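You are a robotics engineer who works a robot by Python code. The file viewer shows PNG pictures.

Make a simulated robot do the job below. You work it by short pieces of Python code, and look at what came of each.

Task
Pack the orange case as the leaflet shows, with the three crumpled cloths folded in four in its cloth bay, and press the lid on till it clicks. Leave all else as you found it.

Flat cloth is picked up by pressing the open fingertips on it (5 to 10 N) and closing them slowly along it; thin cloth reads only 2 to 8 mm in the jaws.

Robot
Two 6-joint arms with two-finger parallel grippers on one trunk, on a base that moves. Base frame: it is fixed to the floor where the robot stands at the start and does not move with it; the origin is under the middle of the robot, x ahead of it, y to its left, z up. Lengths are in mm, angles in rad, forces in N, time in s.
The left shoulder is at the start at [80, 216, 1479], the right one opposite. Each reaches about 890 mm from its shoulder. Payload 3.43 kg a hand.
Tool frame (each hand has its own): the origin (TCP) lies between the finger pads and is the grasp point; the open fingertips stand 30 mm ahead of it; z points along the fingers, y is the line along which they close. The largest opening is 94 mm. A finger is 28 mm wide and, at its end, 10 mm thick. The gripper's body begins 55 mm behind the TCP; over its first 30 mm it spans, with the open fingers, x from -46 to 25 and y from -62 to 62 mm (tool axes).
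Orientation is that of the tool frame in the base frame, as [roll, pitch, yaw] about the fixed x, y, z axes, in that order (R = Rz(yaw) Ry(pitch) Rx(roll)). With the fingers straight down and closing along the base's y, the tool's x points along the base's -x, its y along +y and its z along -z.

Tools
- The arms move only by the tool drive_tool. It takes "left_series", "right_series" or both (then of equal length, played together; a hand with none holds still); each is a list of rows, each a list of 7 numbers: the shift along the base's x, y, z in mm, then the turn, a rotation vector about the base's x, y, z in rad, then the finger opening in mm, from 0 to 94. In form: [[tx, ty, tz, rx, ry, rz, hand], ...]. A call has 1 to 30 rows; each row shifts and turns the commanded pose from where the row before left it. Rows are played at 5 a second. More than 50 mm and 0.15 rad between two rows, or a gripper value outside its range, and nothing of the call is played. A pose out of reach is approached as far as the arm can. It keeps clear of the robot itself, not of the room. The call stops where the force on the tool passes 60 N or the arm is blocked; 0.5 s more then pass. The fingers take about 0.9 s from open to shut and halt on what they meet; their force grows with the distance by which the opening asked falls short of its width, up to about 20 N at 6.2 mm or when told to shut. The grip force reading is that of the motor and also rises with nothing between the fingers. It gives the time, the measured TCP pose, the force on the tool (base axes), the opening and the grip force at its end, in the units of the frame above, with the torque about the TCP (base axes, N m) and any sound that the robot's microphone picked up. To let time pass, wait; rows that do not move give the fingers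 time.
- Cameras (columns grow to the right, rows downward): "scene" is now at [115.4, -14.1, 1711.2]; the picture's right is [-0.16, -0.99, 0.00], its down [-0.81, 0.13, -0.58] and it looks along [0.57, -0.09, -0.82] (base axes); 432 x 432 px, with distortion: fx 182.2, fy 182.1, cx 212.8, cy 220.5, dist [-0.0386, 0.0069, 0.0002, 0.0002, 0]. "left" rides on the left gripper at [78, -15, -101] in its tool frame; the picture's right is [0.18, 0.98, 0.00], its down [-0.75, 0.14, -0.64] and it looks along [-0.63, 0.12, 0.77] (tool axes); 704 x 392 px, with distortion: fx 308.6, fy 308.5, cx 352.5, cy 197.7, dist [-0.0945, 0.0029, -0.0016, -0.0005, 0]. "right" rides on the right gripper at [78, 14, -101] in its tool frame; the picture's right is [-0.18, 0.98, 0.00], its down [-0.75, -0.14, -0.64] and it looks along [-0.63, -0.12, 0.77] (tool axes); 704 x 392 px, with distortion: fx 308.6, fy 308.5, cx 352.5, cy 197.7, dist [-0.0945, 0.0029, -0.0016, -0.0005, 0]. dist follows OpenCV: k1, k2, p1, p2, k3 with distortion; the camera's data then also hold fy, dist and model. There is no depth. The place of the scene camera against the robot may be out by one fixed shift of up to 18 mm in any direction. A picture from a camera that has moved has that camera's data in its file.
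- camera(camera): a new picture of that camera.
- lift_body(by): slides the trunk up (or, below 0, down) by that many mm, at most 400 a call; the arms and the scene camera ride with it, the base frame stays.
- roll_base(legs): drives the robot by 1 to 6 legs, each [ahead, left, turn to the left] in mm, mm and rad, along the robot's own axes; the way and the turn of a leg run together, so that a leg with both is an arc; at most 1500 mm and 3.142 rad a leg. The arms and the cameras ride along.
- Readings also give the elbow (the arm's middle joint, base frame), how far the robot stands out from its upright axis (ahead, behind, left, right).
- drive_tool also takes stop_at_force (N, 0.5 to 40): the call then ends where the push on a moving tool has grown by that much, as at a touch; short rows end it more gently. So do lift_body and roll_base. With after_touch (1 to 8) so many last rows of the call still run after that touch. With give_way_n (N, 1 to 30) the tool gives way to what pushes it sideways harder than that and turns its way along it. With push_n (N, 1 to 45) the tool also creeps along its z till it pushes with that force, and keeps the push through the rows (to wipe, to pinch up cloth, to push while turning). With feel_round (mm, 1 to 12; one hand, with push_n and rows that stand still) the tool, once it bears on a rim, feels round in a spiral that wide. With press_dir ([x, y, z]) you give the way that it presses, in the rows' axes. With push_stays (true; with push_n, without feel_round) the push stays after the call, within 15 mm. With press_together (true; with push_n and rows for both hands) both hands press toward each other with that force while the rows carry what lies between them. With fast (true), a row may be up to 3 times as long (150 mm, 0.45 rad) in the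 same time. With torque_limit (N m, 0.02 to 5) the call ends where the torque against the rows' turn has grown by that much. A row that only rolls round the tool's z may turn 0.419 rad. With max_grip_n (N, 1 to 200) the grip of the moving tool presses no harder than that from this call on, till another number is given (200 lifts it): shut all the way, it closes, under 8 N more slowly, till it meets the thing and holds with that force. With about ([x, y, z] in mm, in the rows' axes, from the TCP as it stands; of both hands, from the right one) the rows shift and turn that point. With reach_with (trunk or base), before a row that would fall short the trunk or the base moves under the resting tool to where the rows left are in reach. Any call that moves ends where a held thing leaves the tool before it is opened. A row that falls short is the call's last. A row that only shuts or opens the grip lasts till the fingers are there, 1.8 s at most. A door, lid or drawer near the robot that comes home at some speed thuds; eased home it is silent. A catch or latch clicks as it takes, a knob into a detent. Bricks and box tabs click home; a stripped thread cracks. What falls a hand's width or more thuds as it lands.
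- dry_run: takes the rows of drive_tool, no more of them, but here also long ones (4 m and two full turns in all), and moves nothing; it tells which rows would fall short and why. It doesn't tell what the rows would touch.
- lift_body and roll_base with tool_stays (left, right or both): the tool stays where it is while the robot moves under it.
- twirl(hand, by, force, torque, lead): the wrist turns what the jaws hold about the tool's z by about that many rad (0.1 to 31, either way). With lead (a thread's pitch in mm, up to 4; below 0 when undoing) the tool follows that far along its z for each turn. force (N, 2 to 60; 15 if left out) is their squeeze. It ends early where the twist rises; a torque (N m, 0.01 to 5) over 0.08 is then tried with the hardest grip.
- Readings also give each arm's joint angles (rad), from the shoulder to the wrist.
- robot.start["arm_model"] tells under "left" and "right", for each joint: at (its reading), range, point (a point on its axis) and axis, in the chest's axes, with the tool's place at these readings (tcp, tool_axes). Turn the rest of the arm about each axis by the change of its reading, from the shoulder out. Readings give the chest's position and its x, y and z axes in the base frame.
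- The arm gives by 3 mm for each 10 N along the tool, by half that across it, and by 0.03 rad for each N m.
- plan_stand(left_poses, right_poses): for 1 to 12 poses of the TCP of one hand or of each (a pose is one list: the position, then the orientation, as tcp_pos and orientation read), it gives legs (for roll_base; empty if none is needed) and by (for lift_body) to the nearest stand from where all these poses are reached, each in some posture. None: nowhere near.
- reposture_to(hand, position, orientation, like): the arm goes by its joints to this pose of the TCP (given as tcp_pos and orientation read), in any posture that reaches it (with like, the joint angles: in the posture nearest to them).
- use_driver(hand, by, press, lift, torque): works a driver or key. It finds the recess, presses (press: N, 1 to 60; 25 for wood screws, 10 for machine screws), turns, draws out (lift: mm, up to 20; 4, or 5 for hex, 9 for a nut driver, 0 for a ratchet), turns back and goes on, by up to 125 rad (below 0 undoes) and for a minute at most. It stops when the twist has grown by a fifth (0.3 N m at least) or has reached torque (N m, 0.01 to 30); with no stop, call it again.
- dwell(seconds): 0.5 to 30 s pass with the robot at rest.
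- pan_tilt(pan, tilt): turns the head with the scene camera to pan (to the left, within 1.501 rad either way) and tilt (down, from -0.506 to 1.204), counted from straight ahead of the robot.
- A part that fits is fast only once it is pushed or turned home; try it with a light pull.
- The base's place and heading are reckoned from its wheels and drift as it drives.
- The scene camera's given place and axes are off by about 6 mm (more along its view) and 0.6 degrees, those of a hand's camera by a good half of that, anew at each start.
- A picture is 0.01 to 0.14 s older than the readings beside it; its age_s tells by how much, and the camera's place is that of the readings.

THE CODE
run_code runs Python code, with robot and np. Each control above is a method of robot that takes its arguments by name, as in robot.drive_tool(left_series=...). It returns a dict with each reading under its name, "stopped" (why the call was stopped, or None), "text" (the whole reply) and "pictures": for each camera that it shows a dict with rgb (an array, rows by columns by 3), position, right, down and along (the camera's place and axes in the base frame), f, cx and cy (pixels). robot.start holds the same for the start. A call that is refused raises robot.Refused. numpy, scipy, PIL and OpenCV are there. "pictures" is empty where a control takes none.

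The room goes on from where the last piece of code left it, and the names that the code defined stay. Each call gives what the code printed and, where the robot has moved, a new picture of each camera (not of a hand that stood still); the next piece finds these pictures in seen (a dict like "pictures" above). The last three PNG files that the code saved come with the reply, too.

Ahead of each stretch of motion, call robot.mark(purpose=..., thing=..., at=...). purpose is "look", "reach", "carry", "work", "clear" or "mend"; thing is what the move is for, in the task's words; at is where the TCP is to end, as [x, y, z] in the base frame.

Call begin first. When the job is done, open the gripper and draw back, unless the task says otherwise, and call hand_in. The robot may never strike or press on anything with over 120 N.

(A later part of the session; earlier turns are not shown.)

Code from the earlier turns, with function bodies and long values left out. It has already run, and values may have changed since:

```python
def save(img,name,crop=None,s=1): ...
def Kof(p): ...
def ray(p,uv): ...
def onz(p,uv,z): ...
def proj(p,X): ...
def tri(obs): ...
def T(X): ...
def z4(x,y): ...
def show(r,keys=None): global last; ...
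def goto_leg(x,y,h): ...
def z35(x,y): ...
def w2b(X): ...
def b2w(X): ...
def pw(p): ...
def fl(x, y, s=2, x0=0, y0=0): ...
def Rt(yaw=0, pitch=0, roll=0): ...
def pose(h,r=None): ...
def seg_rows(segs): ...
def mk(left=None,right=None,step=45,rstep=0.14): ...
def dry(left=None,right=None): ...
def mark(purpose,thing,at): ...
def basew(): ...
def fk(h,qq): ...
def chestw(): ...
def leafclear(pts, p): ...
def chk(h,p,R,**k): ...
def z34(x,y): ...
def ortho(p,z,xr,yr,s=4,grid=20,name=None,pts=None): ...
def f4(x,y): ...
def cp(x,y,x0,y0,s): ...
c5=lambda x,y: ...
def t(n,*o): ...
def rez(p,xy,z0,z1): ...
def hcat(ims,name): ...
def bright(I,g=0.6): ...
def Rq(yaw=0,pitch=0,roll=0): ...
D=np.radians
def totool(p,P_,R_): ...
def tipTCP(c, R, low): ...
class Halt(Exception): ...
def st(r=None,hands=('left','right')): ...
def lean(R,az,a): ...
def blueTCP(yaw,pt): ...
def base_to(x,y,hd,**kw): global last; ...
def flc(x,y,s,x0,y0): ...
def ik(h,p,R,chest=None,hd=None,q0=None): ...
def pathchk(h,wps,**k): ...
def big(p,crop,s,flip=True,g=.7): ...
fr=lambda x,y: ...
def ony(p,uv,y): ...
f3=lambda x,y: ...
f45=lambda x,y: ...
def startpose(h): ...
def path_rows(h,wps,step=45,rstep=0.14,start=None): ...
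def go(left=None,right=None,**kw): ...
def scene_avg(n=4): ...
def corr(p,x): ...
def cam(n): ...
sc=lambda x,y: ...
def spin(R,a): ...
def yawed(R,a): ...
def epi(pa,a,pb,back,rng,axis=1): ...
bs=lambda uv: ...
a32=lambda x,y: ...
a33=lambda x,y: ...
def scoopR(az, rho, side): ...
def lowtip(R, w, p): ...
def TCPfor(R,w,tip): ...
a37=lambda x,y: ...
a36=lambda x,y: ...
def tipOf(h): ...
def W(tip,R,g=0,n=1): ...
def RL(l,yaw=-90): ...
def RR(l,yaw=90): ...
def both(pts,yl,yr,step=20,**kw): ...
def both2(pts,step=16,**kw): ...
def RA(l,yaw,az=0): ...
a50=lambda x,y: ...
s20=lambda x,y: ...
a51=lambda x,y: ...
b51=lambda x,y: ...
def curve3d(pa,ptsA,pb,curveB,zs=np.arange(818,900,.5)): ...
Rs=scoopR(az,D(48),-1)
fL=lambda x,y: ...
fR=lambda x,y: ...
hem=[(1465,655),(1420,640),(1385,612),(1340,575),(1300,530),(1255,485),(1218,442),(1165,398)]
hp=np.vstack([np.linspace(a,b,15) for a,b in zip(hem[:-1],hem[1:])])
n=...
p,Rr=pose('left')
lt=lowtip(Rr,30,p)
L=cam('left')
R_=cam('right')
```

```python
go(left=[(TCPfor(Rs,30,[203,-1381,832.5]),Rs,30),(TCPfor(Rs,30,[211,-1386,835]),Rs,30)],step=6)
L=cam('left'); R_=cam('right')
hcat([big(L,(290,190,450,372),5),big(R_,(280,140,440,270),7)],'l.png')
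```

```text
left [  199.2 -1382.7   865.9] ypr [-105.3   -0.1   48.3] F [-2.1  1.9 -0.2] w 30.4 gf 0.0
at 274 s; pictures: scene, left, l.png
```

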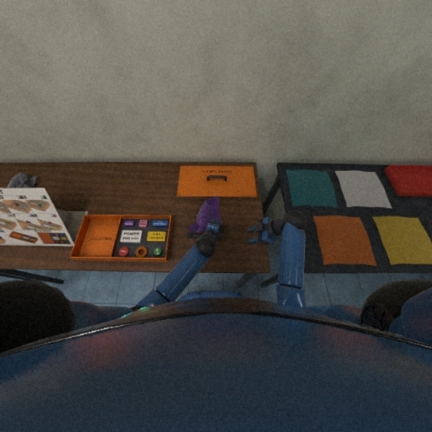

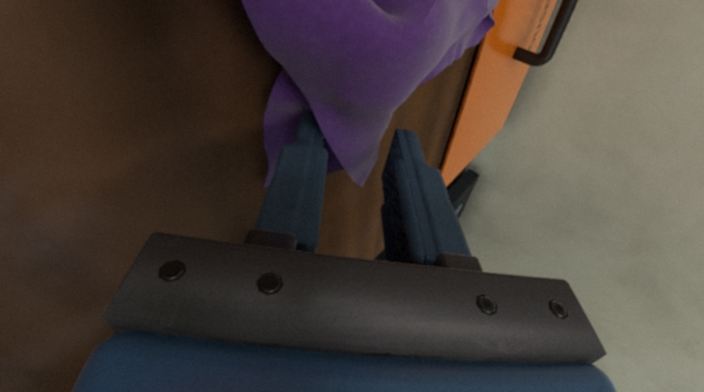

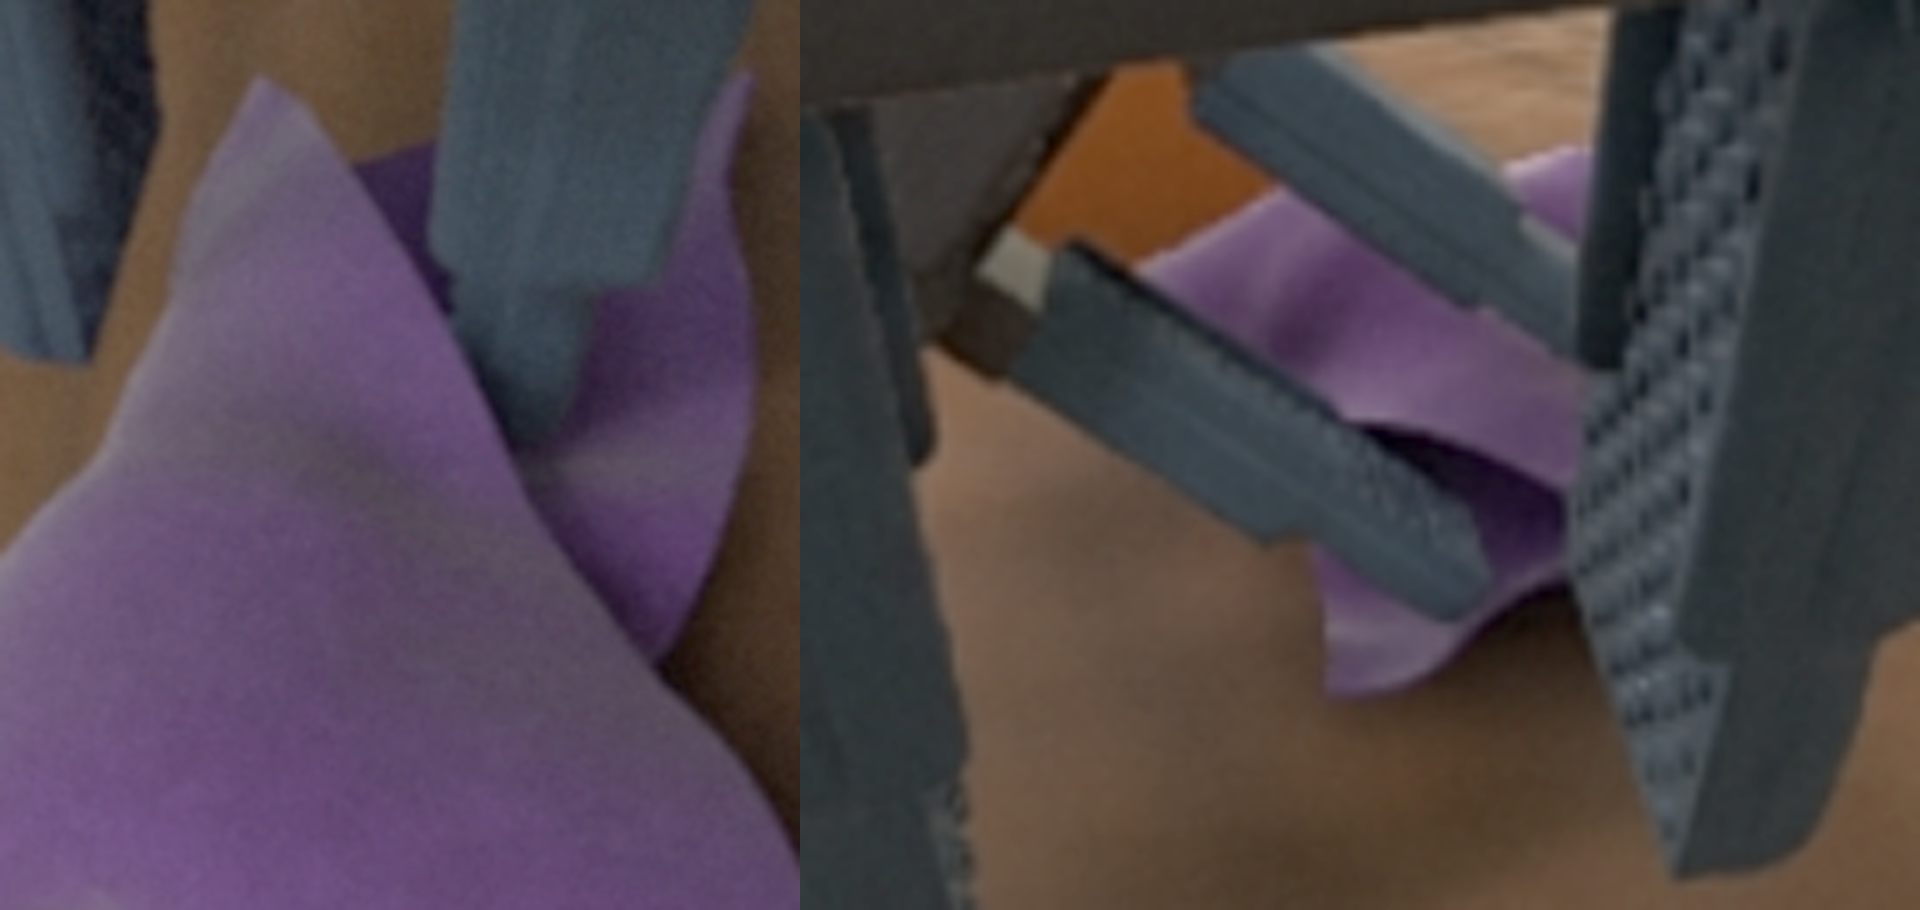

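```python
fL=lambda x,y: fl(x,y,5,290,190)
def ony(p,uv,y):
    d=ray(p,uv)[0]; o=p['position']; return o+d*(y-o[1])/d[1]
for y in (-1395,-1405,-1415): print(y,np.round(ony(L,fL(262,78),y),1))
t('K1',(L,fL(745,72)),(R_,fR(1328,692)))
hem=[(1345,420),(1420,428),(1480,452),(1560,488)]
hl=np.vstack([np.linspace(a,b,25) for a,b in zip([(262,78),(300,105),(355,168),(455,320),(520,480),(660,680)],[(300,105),(355,168),(455,320),(520,480),(660,680),(798,870)])])
for u in hem:
    c=[tri([(L,fL(*q)),(R_,fR(*u))]) for q in hl]; i=np.argmin([e[0] for X,e in c]); print(u,hl[i],np.round(c[i][0],1),c[i][1])
p,Rr=pose('left'); lt=lowtip(Rr,30,p); print(lt,p)
S=scene_avg(4); ortho(S,840,(100,420),(-1500,-1200),s=3,grid=20,name='o.png')
```

```text
-1395 [  211.1 -1395.    861.6]
-1405 [  217.7 -1405.    856. ]
-1415 [  224.3 -1415.    850.4]
K1 [  181.4 -1402.8   821.4] [1.2 1.2]
(1345, 420) [511.9 460. ] [  202.  -1357.    842.3] [np.float64(0.0215727758789608), np.float64(0.02157277587902291)]
(1420, 428) [417.5 263. ] [  206.6 -1378.    846.6] [np.float64(0.03776962711688094), np.float64(0.03776962711705183)]
(1480, 452) [384.2 212.3] [  211.6 -1388.6   845.3] [np.float64(0.009760883730975776), np.float64(0.009760883730892046)]
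(1560, 488) [352.7 165.4] [  218.  -1401.7   842.8] [np.float64(0.049202594267527204), np.float64(0.04920259426758056)]
[  211.2 -1385.9   834.7] [  199.2 -1382.7   865.9]
at 274 s; pictures: o.png
```

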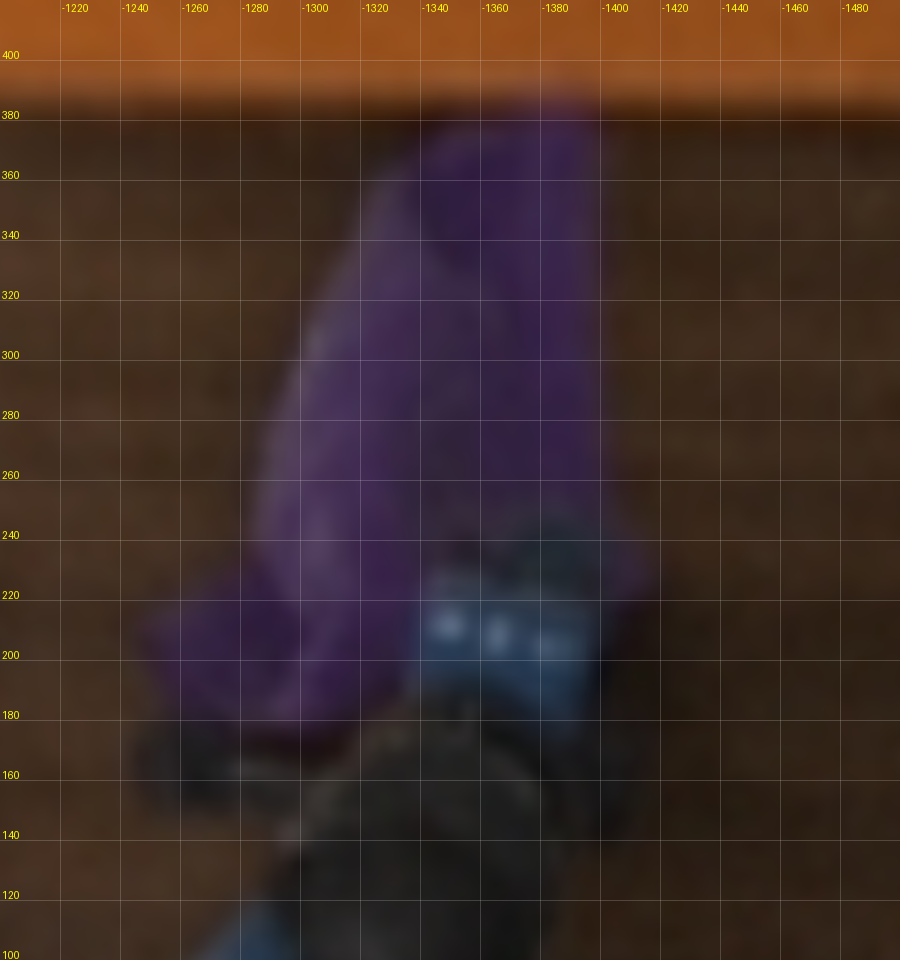

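```python
Rs1=scoopR(D(-5),D(48),-1); Rs2=scoopR(D(8),D(50),-1)
go(left=[(TCPfor(Rs1,38,[213,-1394,840]),Rs1,38),(TCPfor(Rs2,38,[233,-1400,841]),Rs2,38)],step=8)
L=cam('left'); R_=cam('right')
hcat([big(L,(270,170,450,372),4),big(R_,(280,140,480,270),5)],'l.png')
```

```text
left [  222.1 -1401.7   875. ] ypr [-82.    0.3  50.2] F [-2.3  1.5  0.4] w 38.4 gf 0.1
at 275 s; pictures: scene, left, l.png
```

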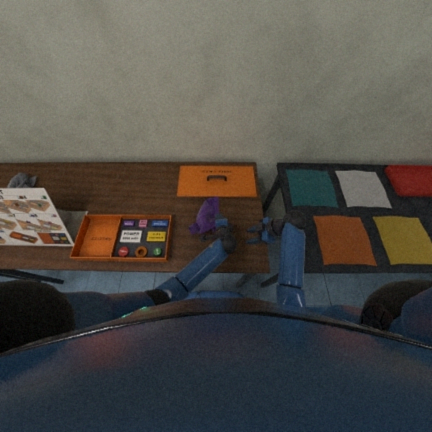

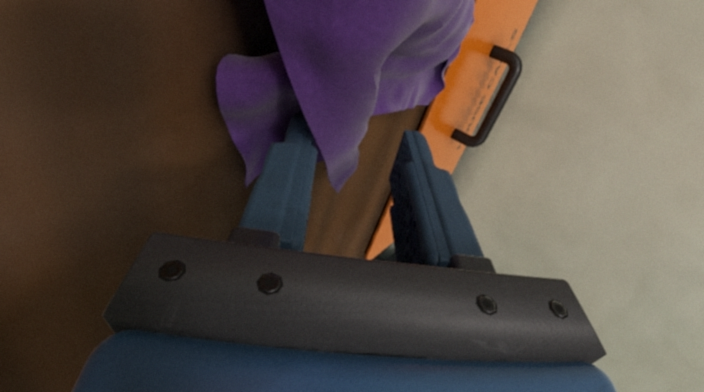

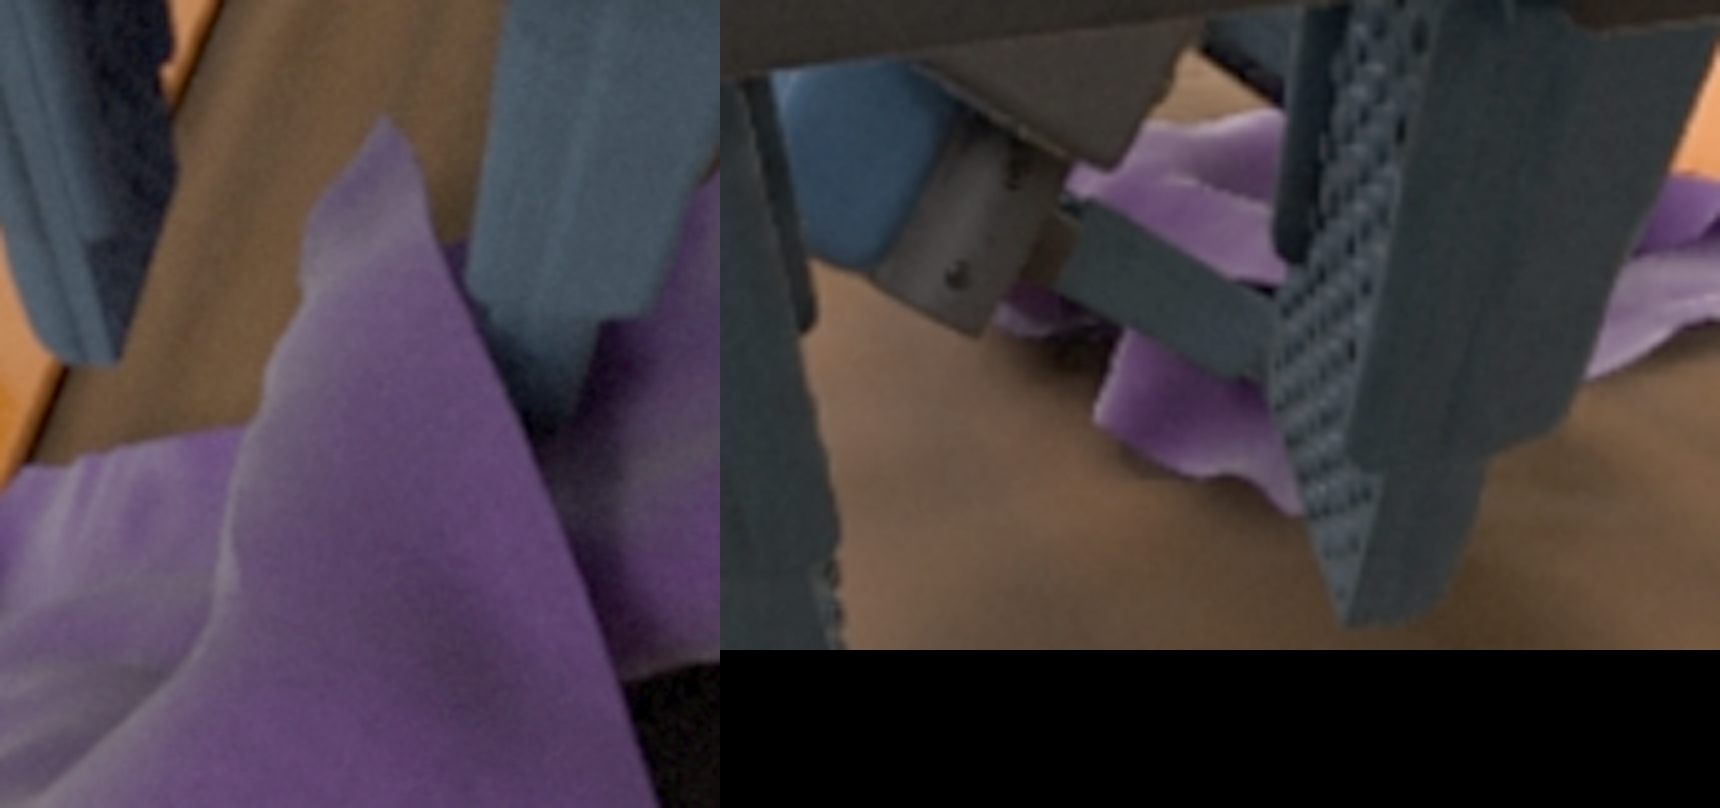

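```python
fL=lambda x,y: fl(x,y,4,270,170)
p,Rr=pose('left'); s_=-np.sign(Rr[2,1])
def intool(pic,uv,yoff,h='left'):
    p,Rr=pose(h); d=Rr.T@ray(pic,uv)[0]; o=Rr.T@(pic['position']-p); k=(yoff-o[1])/d[1]; return o+k*d
def intoolx(pic,uv,x,h='left'):
    p,Rr=pose(h); d=Rr.T@ray(pic,uv)[0]; o=Rr.T@(pic['position']-p); k=(x-o[0])/d[0]; return o+k*d
print(s_)
for q in [(385,118),(420,180),(440,250),(465,295),(500,375),(535,450),(570,560)]:
    print(q,[np.round(intoolx(L,fL(*q),x),0) for x in (-35,-14,0,14)])
```

```text
-1.0
(385, 118) [array([-35.,  -2.,  39.]), array([-14.,  -4.,  13.]), array([ 0., -5., -4.]), array([ 14.,  -7., -22.])]
(420, 180) [array([-35.,  -8.,  53.]), array([-14.,  -9.,  24.]), array([  0., -10.,   5.]), array([ 14., -10., -14.])]
(440, 250) [array([-35., -12.,  71.]), array([-14., -12.,  39.]), array([  0., -13.,  18.]), array([ 14., -13.,  -4.])]
(465, 295) [array([-35., -17.,  84.]), array([-14., -17.,  50.]), array([  0., -16.,  27.]), array([ 14., -16.,   4.])]
(500, 375) [array([-35., -26., 111.]), array([-14., -24.,  71.]), array([  0., -22.,  45.]), array([ 14., -21.,  19.])]
(535, 450) [array([-35., -37., 141.]), array([-14., -33.,  96.]), array([  0., -30.,  66.]), array([ 14., -27.,  36.])]
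(570, 560) [array([-35., -54., 199.]), array([-14., -46., 143.]), array([  0., -41., 106.]), array([ 14., -36.,  68.])]
at 275 s; pictures: none, as the robot has not moved
```

```python
mark('look','purple cloth',[172,-1540,915])
go(right=[([172,-1540,915],None,60)])
L=cam('left'); R_=cam('right')
hcat([big(L,(270,170,450,372),4),big(R_,(280,140,480,270),6)],'l.png')
```

```text
right [  171.6 -1539.3   915.2] ypr [79.8 31.4  0.4] F [-1.7  0.1  0.5] w 60.0 gf 0.2
at 276 s; pictures: scene, right, l.png
```

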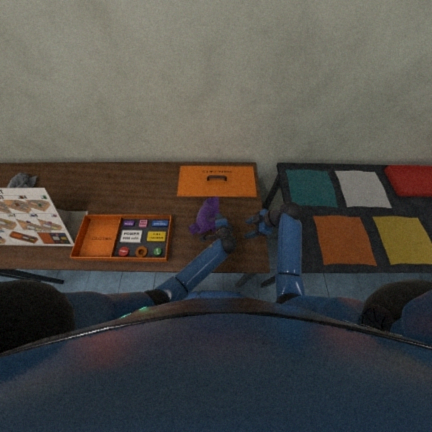

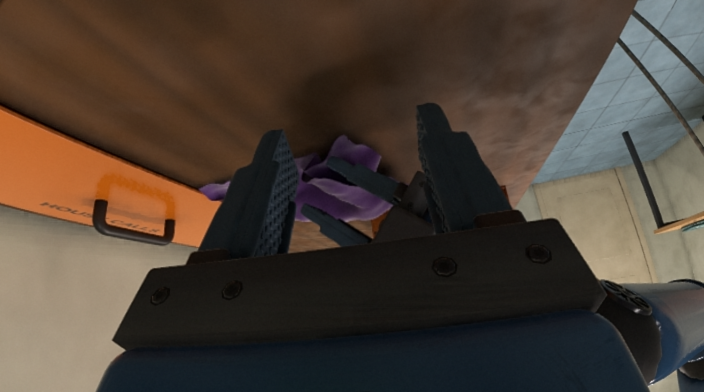

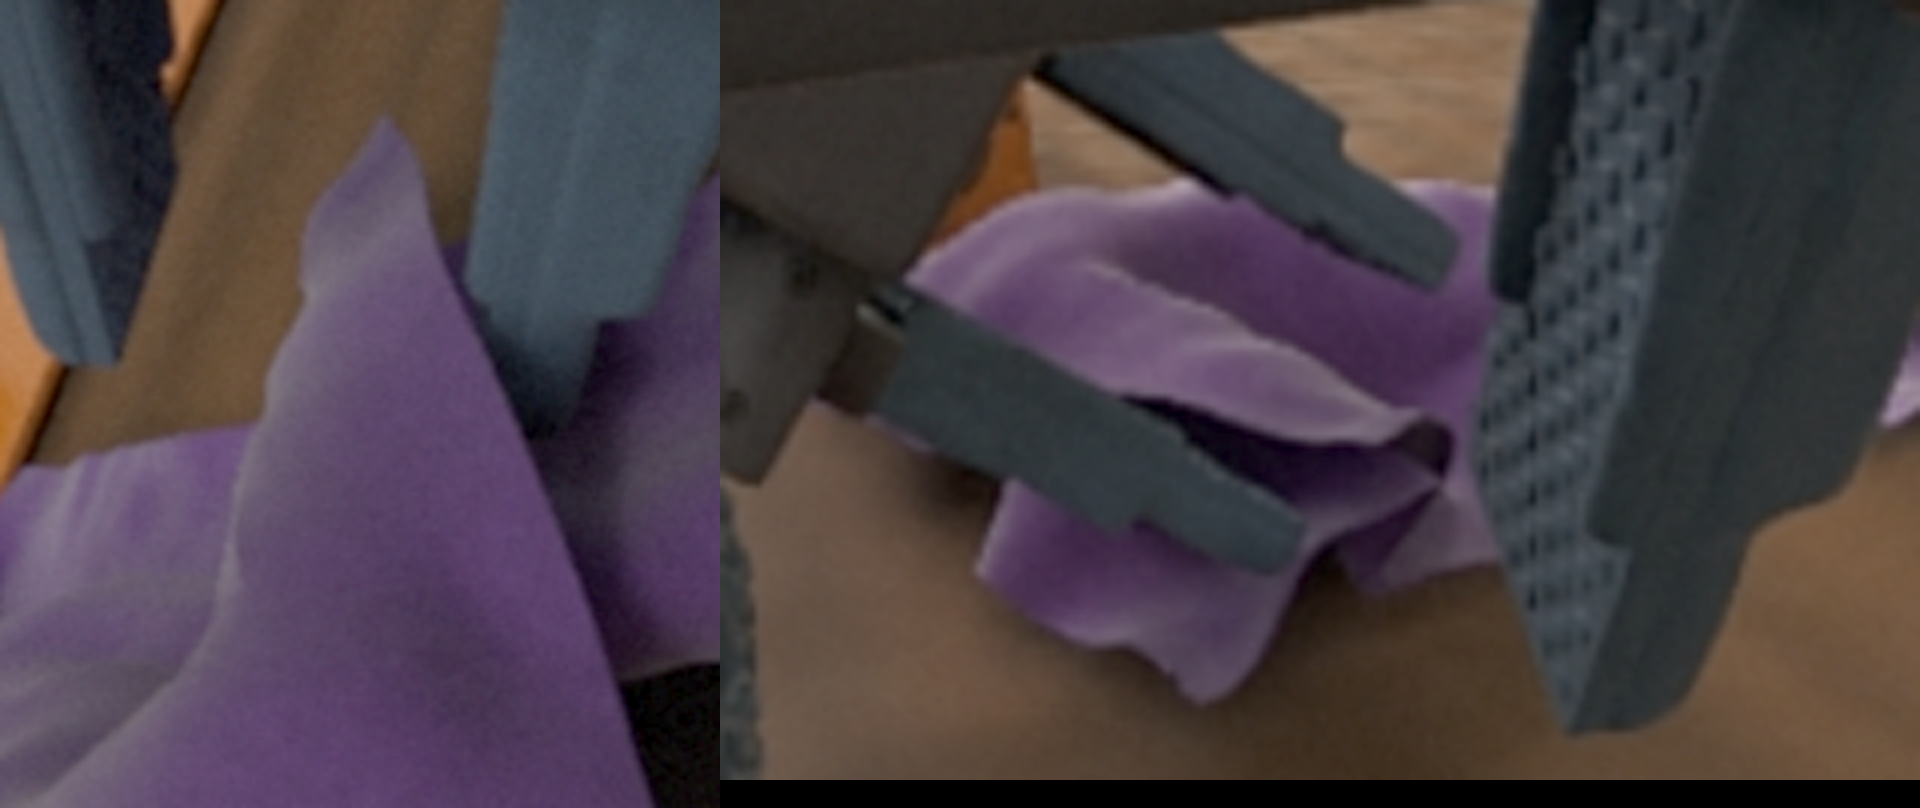

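```python
fR=lambda x,y: fl(x-720,y,6,280,140)
p,Rr=pose('left')
pl=[(385,118),(420,180),(440,250),(465,295),(500,375),(535,450),(570,560),(650,800)]
hl=np.vstack([np.linspace(a,b,25) for a,b in zip(pl[:-1],pl[1:])])
for u in [(1125,398),(1190,405),(1240,425),(1300,442),(1350,442),(1385,440),(1420,415)]:
    c=[tri([(L,fL(*q)),(R_,fR(*u))]) for q in hl]; i=np.argmin([e[0] for X,e in c]); print(u,hl[i].round(),np.round(c[i][0],1),round(c[i][1][0],1),np.round(Rr.T@(c[i][0]-p)))
lt=lowtip(Rr,38.4,p)
for q in (lt+14*Rr[:,0], lt-14*Rr[:,0]):
    uv=proj(R_,q[None])[0]; print(q,(703-uv[0]-280+.5)*6+720,(391-uv[1]-140+.5)*6)
```

```text
(1125, 398) [499. 372.] [  215.7 -1385.    851.7] 0.0 [ 17. -20.  12.]
(1190, 405) [464. 293.] [  223.3 -1395.2   852.3] 0.0 [  6. -16.  17.]
(1240, 425) [456. 278.] [  229.6 -1400.1   849.2] 0.0 [  0. -15.  23.]
(1300, 442) [440. 250.] [  236.8 -1406.7   847.1] 0.0 [ -7. -13.  29.]
(1350, 442) [421. 183.] [  241.  -1416.4   849.6] 0.0 [-18.  -9.  30.]
(1385, 440) [405. 154.] [  244.5 -1421.3   850.9] 0.0 [-23.  -6.  31.]
(1420, 415) [385. 118.] [  247.7 -1426.1   854.9] 1.0 [-28.  -1.  30.]
[  230.4 -1386.    841.3] 1217.3972002256799 440.4500461861618
[  234.2 -1413.8   841.4] 1306.0527746156495 495.34488948571004
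at 276 s; pictures: none, as the robot has not moved
```

```python
mark('mend','purple cloth',TCPfor(Rs2,38,[254,-1409,848]))
Rs3=scoopR(D(15),D(53),-1); Rs4=scoopR(D(22),D(55),-1)
go(left=[(TCPfor(Rs3,34,[234,-1412,847]),Rs3,34),(TCPfor(Rs4,30,[254,-1411,847.5]),Rs4,30)],step=8)
L=cam('left'); R_=cam('right')
hcat([big(L,(270,170,450,372),4),big(R_,(280,140,480,270),6)],'l.png')
```

```text
left [  240.1 -1417.    877.2] ypr [-67.9   0.1  54.6] F [-2.   1.2  1. ] w 30.4 gf 0.1
at 278 s; pictures: scene, left, l.png
```

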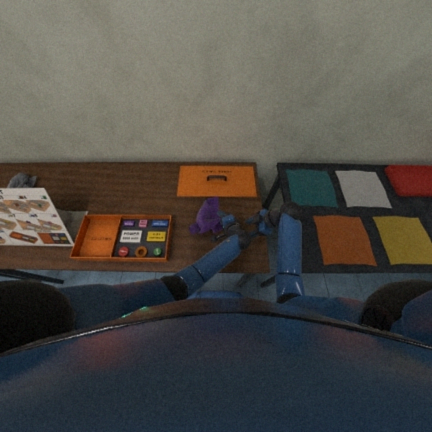

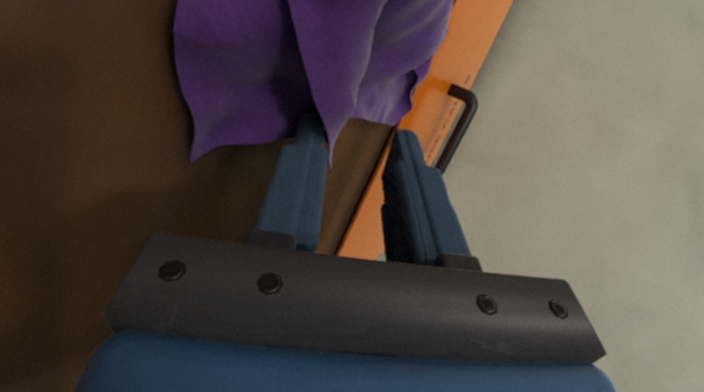

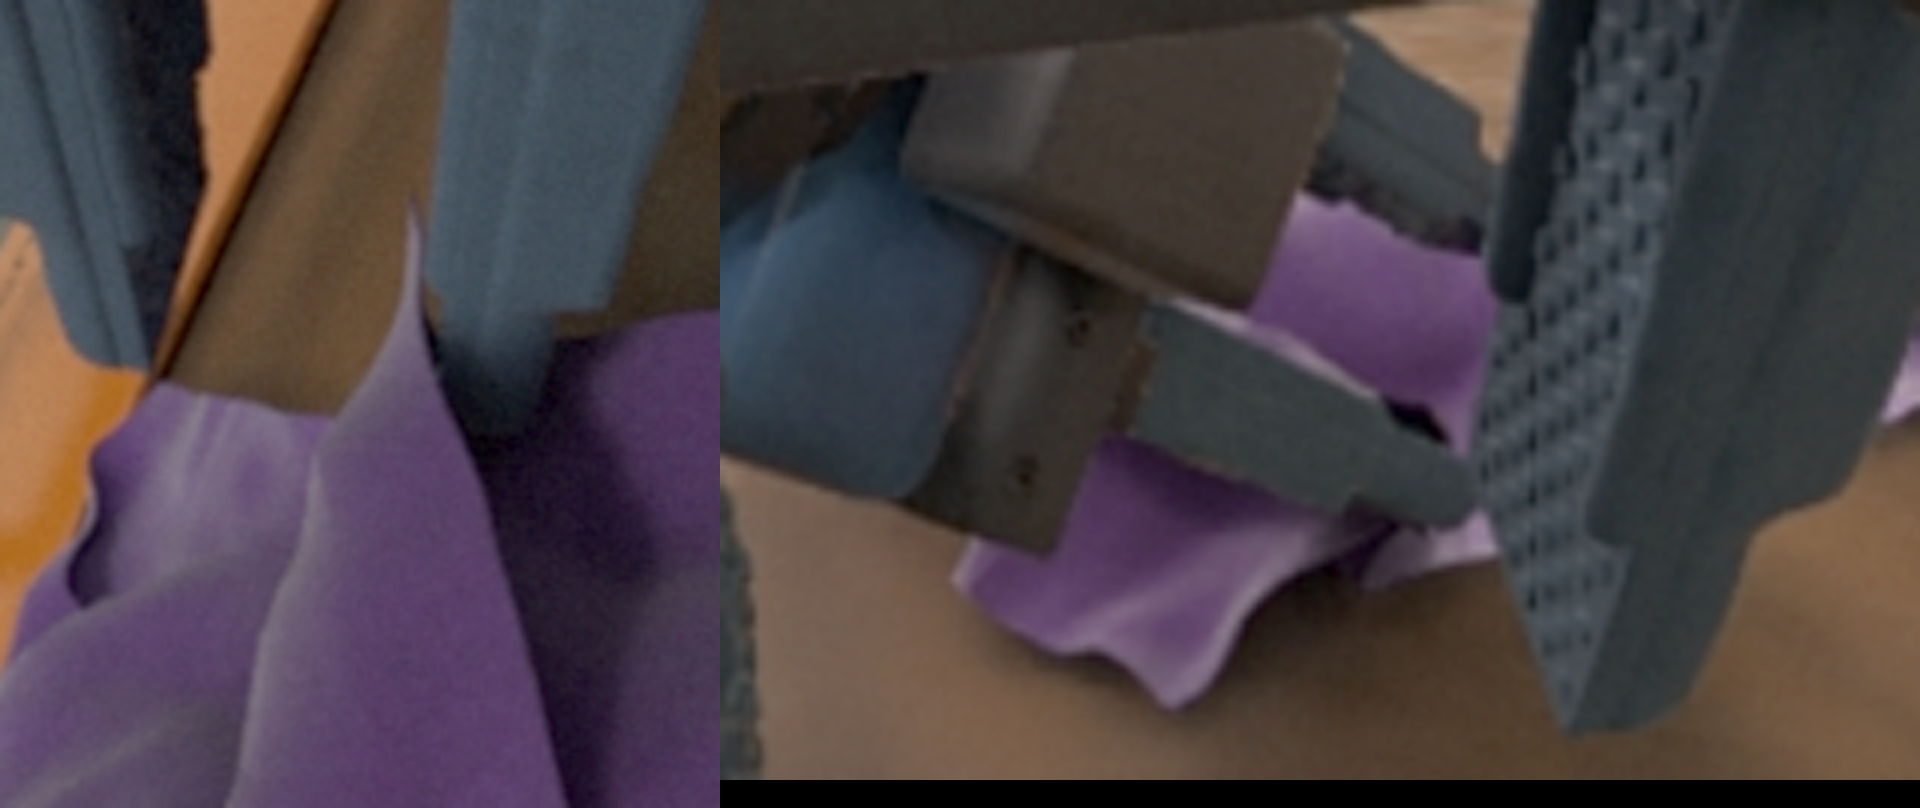

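```python
print([np.round(intoolx(L,fL(412,200),x),0) for x in (-20,-14,-7,0,7)])
p0,_=startpose('left')
p1=p0+5*Rs4[:,2]+np.array([0,0,-4.])
go(left=[(p0+3*Rs4[:,2],Rs4,16),(p1,Rs4,0),(p1,Rs4,0,3)])
L=cam('left'); R_=cam('right')
hcat([big(L,(270,170,450,372),4),big(R_,(280,140,480,270),6)],'l.png')
```

```text
[array([-20.,  -8.,  37.]), array([-14.,  -8.,  29.]), array([-7., -9., 19.]), array([ 0., -9.,  9.]), array([ 7., -9., -1.])]
  left [  243.5 -1415.2   870.1] ypr [-67.9  -0.2  55.2] F [-1.1  1.9  1.1] w 1.8 gf 20.0
at 279 s; pictures: scene, left, l.png
```

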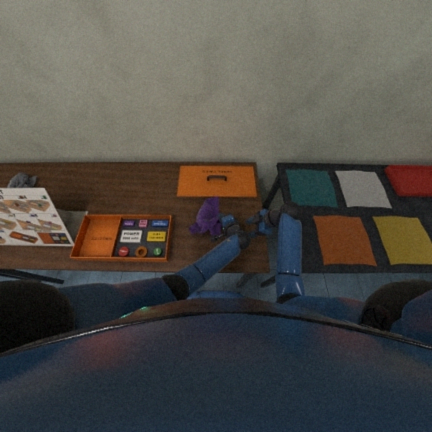

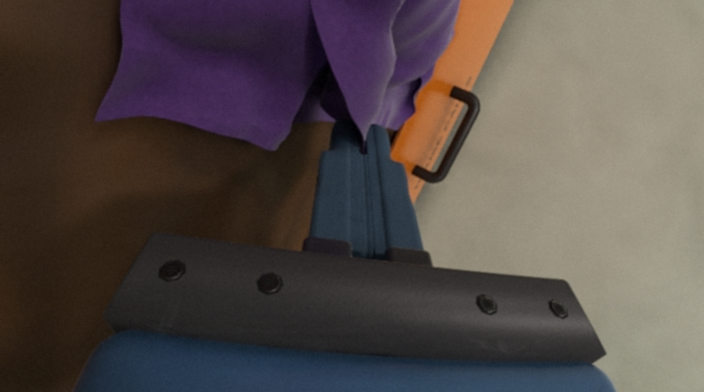

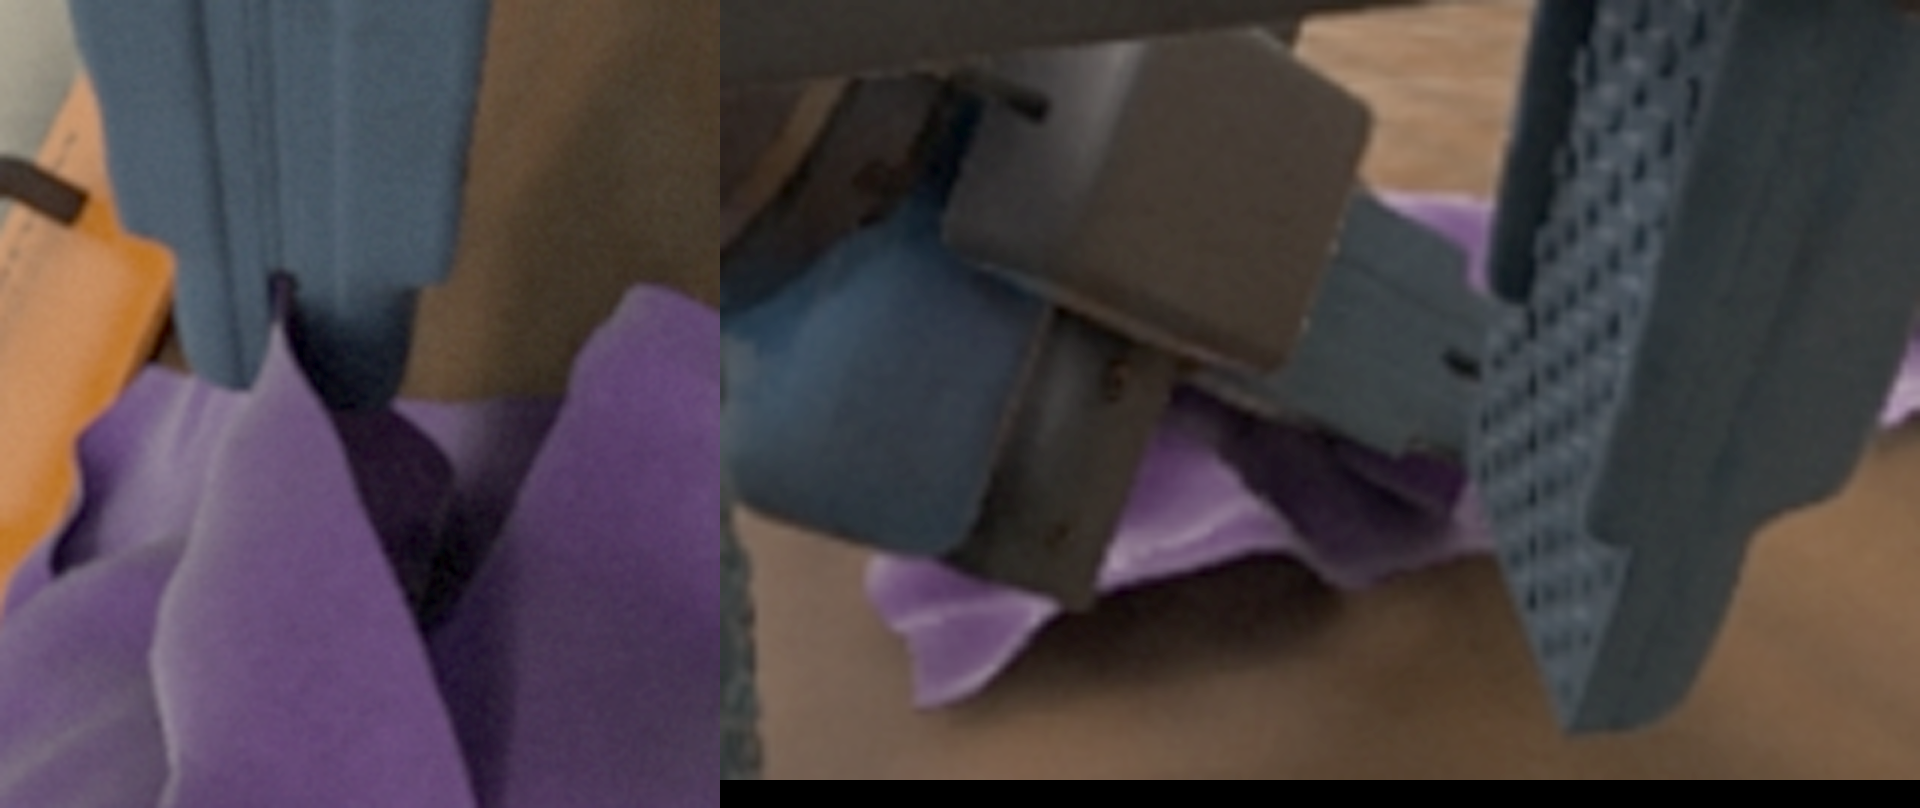

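```python
wl=[W([255,-1395,900],RA(.8,-55,15)),W([240,-1340,945],RA(.6,-5,0)),W([210,-1280,950],RA(.5,50,0)),W([190,-1245,935],RA(.5,90,0))]
print(pathchk('left',wl))
for x,z,l in [(175,1110,.55),(130,1075,.45),(128,1060,.42),(320,905,.35),(150,850,.8)]:
    w_=W([x,-1292,z],RR(l)); print(chk('left',w_[0],w_[1]))
```

```text
left [  234.2 -1400.6   920.9] maxerr 0.0 leaf 606 elbowz 1082 [-0.78, 0.1, 0.0, 1.53, -0.71, -1.24, -0.08]
left [  223.1 -1340.    969.8] maxerr 0.0 leaf 589 elbowz 1076 [-0.54, -0.02, 0.0, 1.9, -0.3, -1.36, 0.44]
left [  195.6 -1280.    976.3] maxerr 0.0 leaf 565 elbowz 1074 [-0.39, -0.1, 0.0, 2.05, -0.18, -1.48, 1.24]
left [  175.6 -1245.    961.3] maxerr 0.0 leaf 530 elbowz 1074 [-0.3, -0.2, 0.0, 2.09, -0.14, -1.41, 1.86]
None
left [  159.3 -1292.   1135.6] err 0.4 [-0.5, 0.04, 0.0, 2.46, -0.27, -1.99, 1.89] elbow [ -141.8 -1187.4  1078.2] leaf 586
0.3608298474997576
left [  117. -1292.  1102.] err 2.6 [-0.54, -0.08, 0.0, 2.48, -0.25, -1.99, 1.96] elbow [ -180.7 -1166.8  1074.5] leaf 590
2.6005001894503357
left [  115.8 -1292.   1087.4] err 0.0 [-0.53, -0.08, 0.0, 2.45, -0.23, -1.99, 1.97] elbow [ -182.6 -1165.6  1074.4] leaf 590
2.1889560395118112e-12
left [  309.7 -1292.    933.2] err 0.0 [-0.3, 0.26, 0.0, 1.52, -0.1, -1.44, 1.86] elbow [  -65.3 -1199.6  1097.7] leaf 554
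4.621680469547532e-13
left [  128.5 -1292.    870.9] err 0.0 [-0.66, -0.37, 0.0, 1.83, -0.61, -0.87, 2.48] elbow [ -265.6 -1103.1  1087.7] leaf 577
2.0357195931860682e-11
at 279 s; pictures: none, as the robot has not moved
```

```python
mark('mend','purple cloth',wl[-1][0])
Rk=scoopR(D(10),D(45),1)
go(left=wl,right=[([160,-1545,925],None,44),([120,-1520,925],Rq(D(88),.62),36),(TCPfor(Rk,34,[120,-1460,870]),Rk,34)],step=25)
L=cam('left'); R_=cam('right'); S=scene_avg(3)
ortho(S,826,(50,420),(-1550,-1150),s=2,grid=50,name='o.png')
hcat([big(R_,(0,0,704,392),2)],'r.png')
```

```text
left [  175.7 -1244.9   961.4] ypr [ 90.   -0.1 -28.6] F [ 0.3 -0.   0. ] w 1.8 gf 20.1
  right [  110.5 -1461.5   903. ] ypr [100.2  -0.2 -45.1] F [-1.2 -0.9  2. ] w 33.9 gf 0.1
at 284 s; pictures: scene, right, left, o.png, r.png
```

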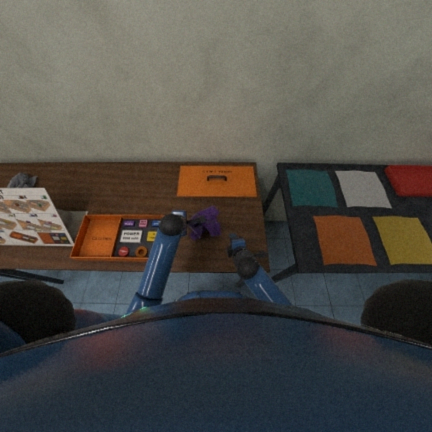

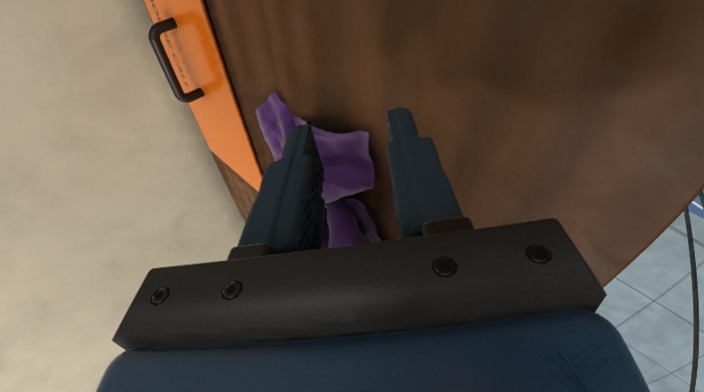

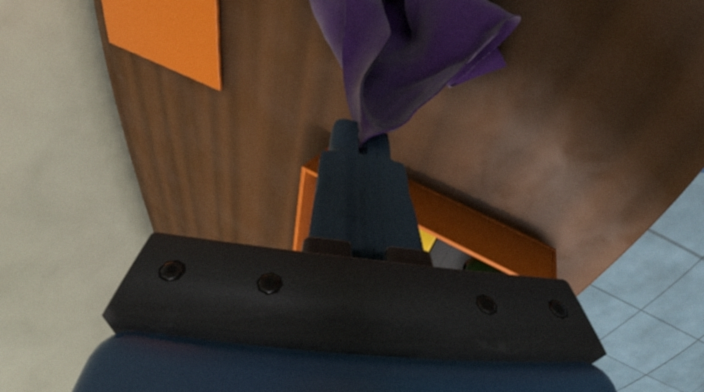

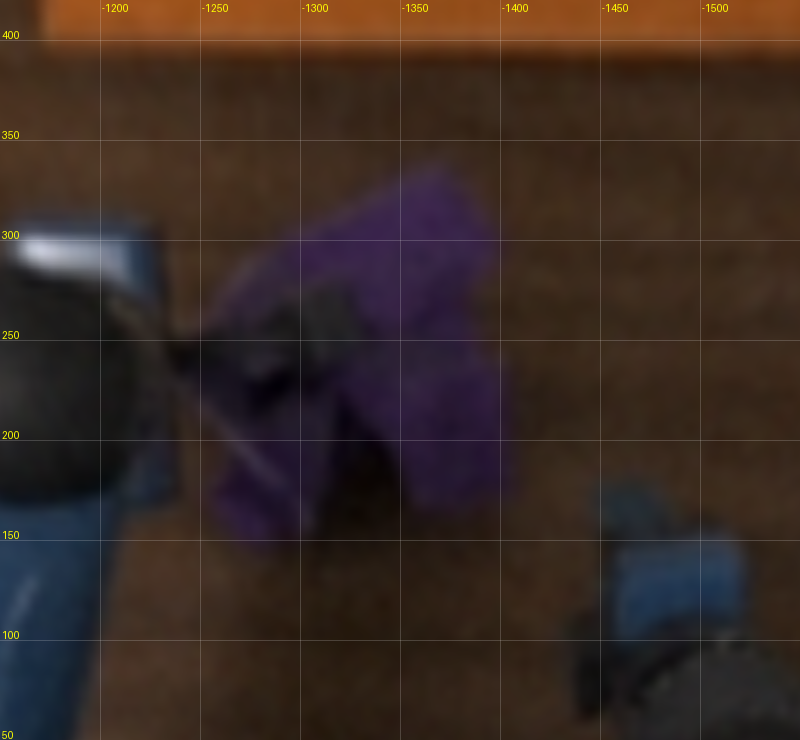

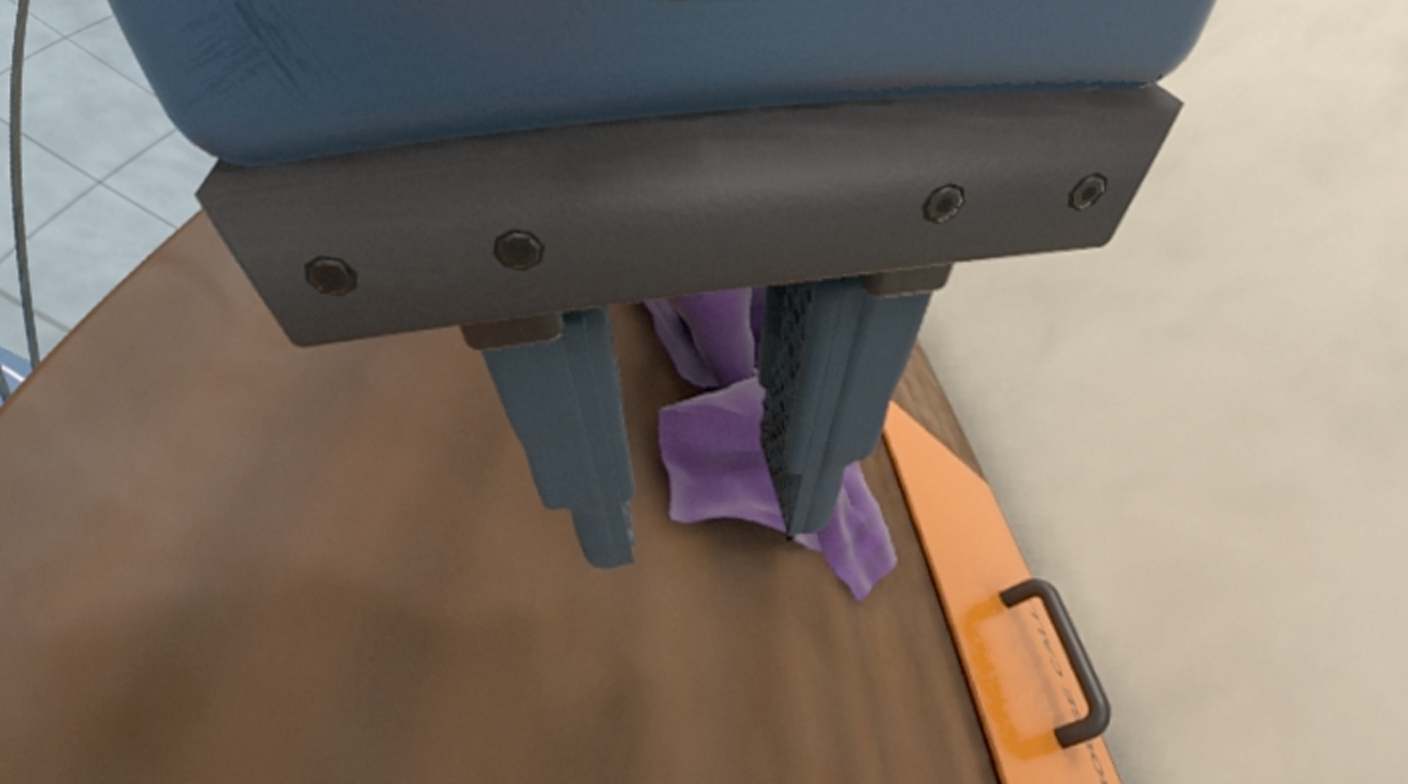

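```python
hcat([big(R_,(300,140,460,310),6),big(L,(160,230,420,392),4)],'r.png')
fR=lambda x,y: fl(x,y,2)
print(onz(R_,fR(672,520),821), onz(R_,fR(660,410),821), onz(R_,fR(660,410),835),onz(R_,fR(862,598),821),onz(R_,fR(895,562),821))
```

```text
[  179.6 -1414.7   821. ] [  174.  -1359.2   821. ] [  161.4 -1378.    835. ] [  309.7 -1404.7   821. ] [  360.5 -1365.    821. ]
at 284 s; pictures: r.png
```

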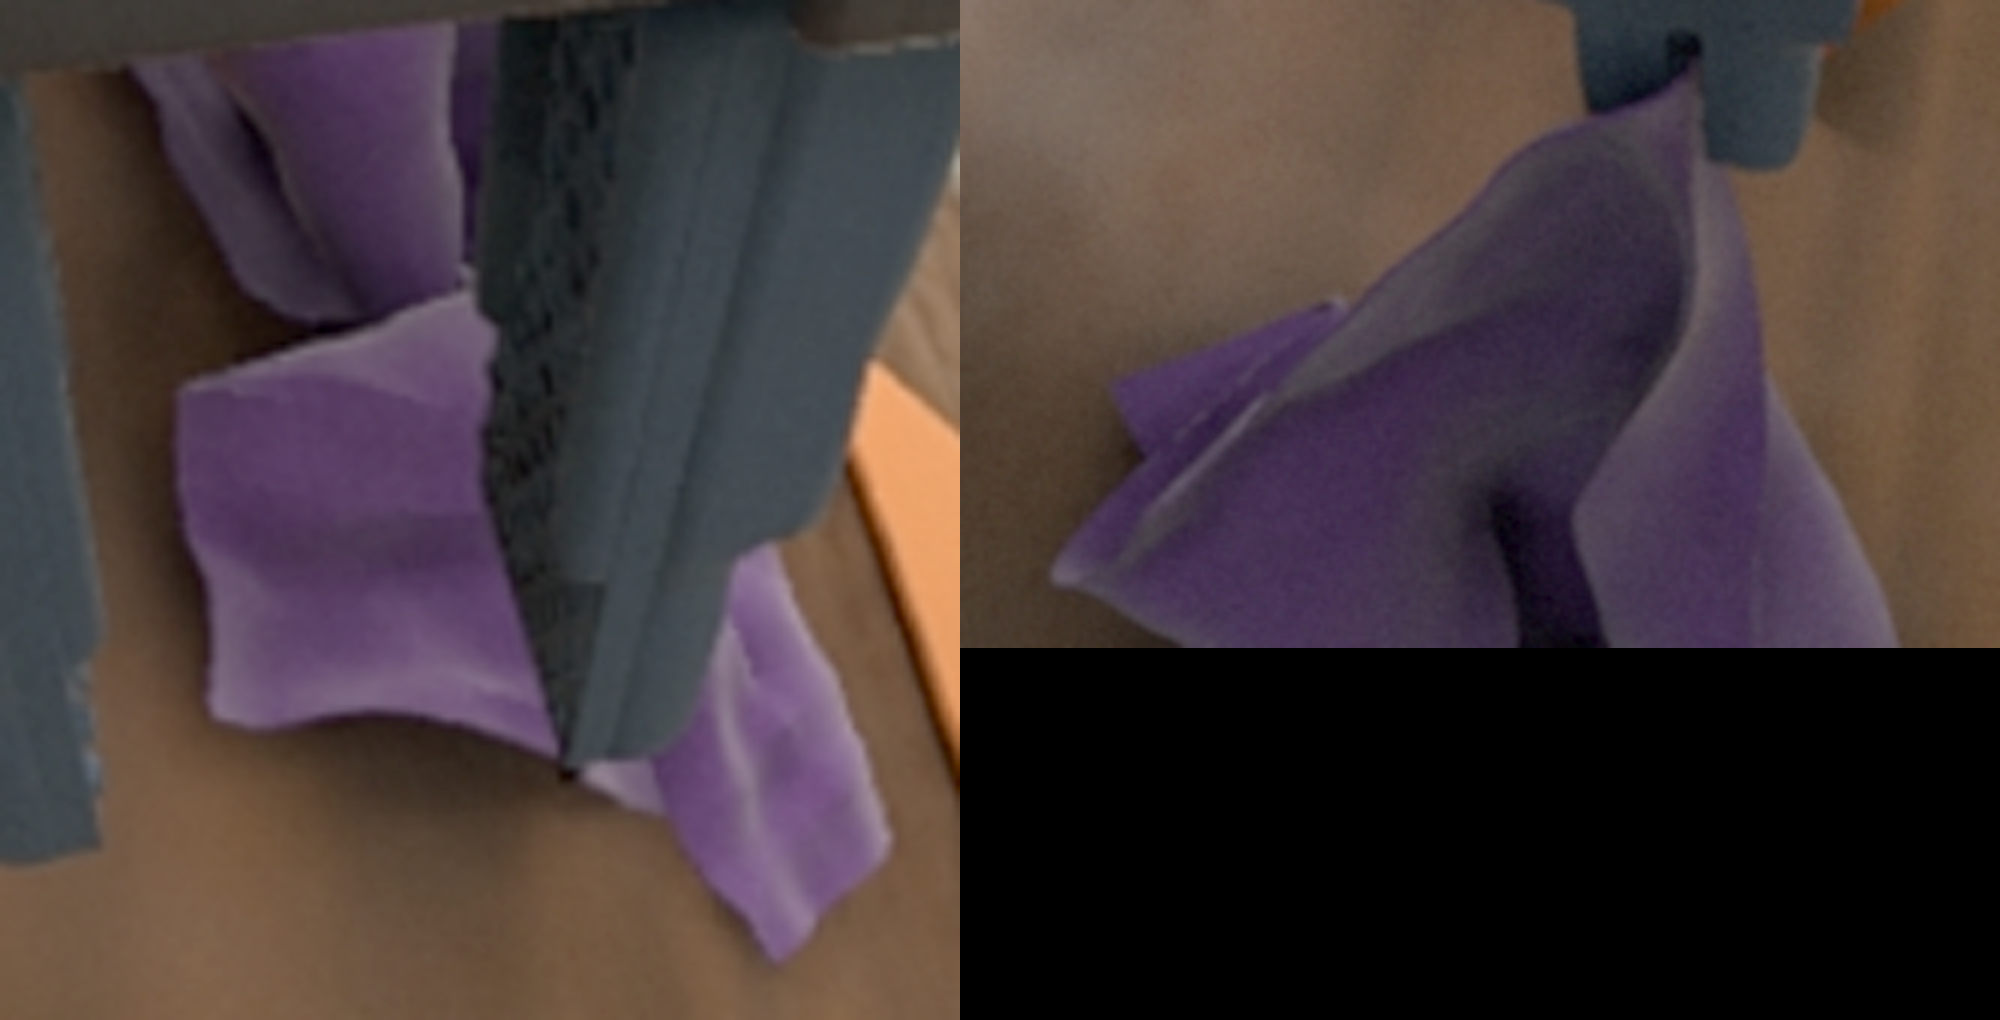

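```python
S=scene_avg(8)
fR=lambda x,y: fl(x,y,6,300,140)
pts=[(212,718),(210,650),(208,590),(185,520),(178,450),(180,395),(270,730),(350,712),(430,718),(500,735),(560,757)]
ims=[]
for z in (823,833):
    P=[onz(R_,fR(*q),z-1) for q in pts]; print(z,np.round(P)[:,:2].tolist())
    ims.append(bright(ortho(S,z,(130,300),(-1450,-1300),s=6,grid=20,pts=P),.6))
hcat(ims,'o.png')
```

```text
823 [[178.0, -1416.0], [178.0, -1405.0], [178.0, -1395.0], [174.0, -1385.0], [172.0, -1373.0], [173.0, -1362.0], [188.0, -1413.0], [204.0, -1403.0], [221.0, -1396.0], [237.0, -1392.0], [252.0, -1390.0]]
833 [[168.0, -1425.0], [168.0, -1415.0], [168.0, -1406.0], [165.0, -1397.0], [163.0, -1385.0], [164.0, -1375.0], [178.0, -1423.0], [193.0, -1413.0], [209.0, -1407.0], [224.0, -1403.0], [237.0, -1401.0]]
at 284 s; pictures: o.png
```

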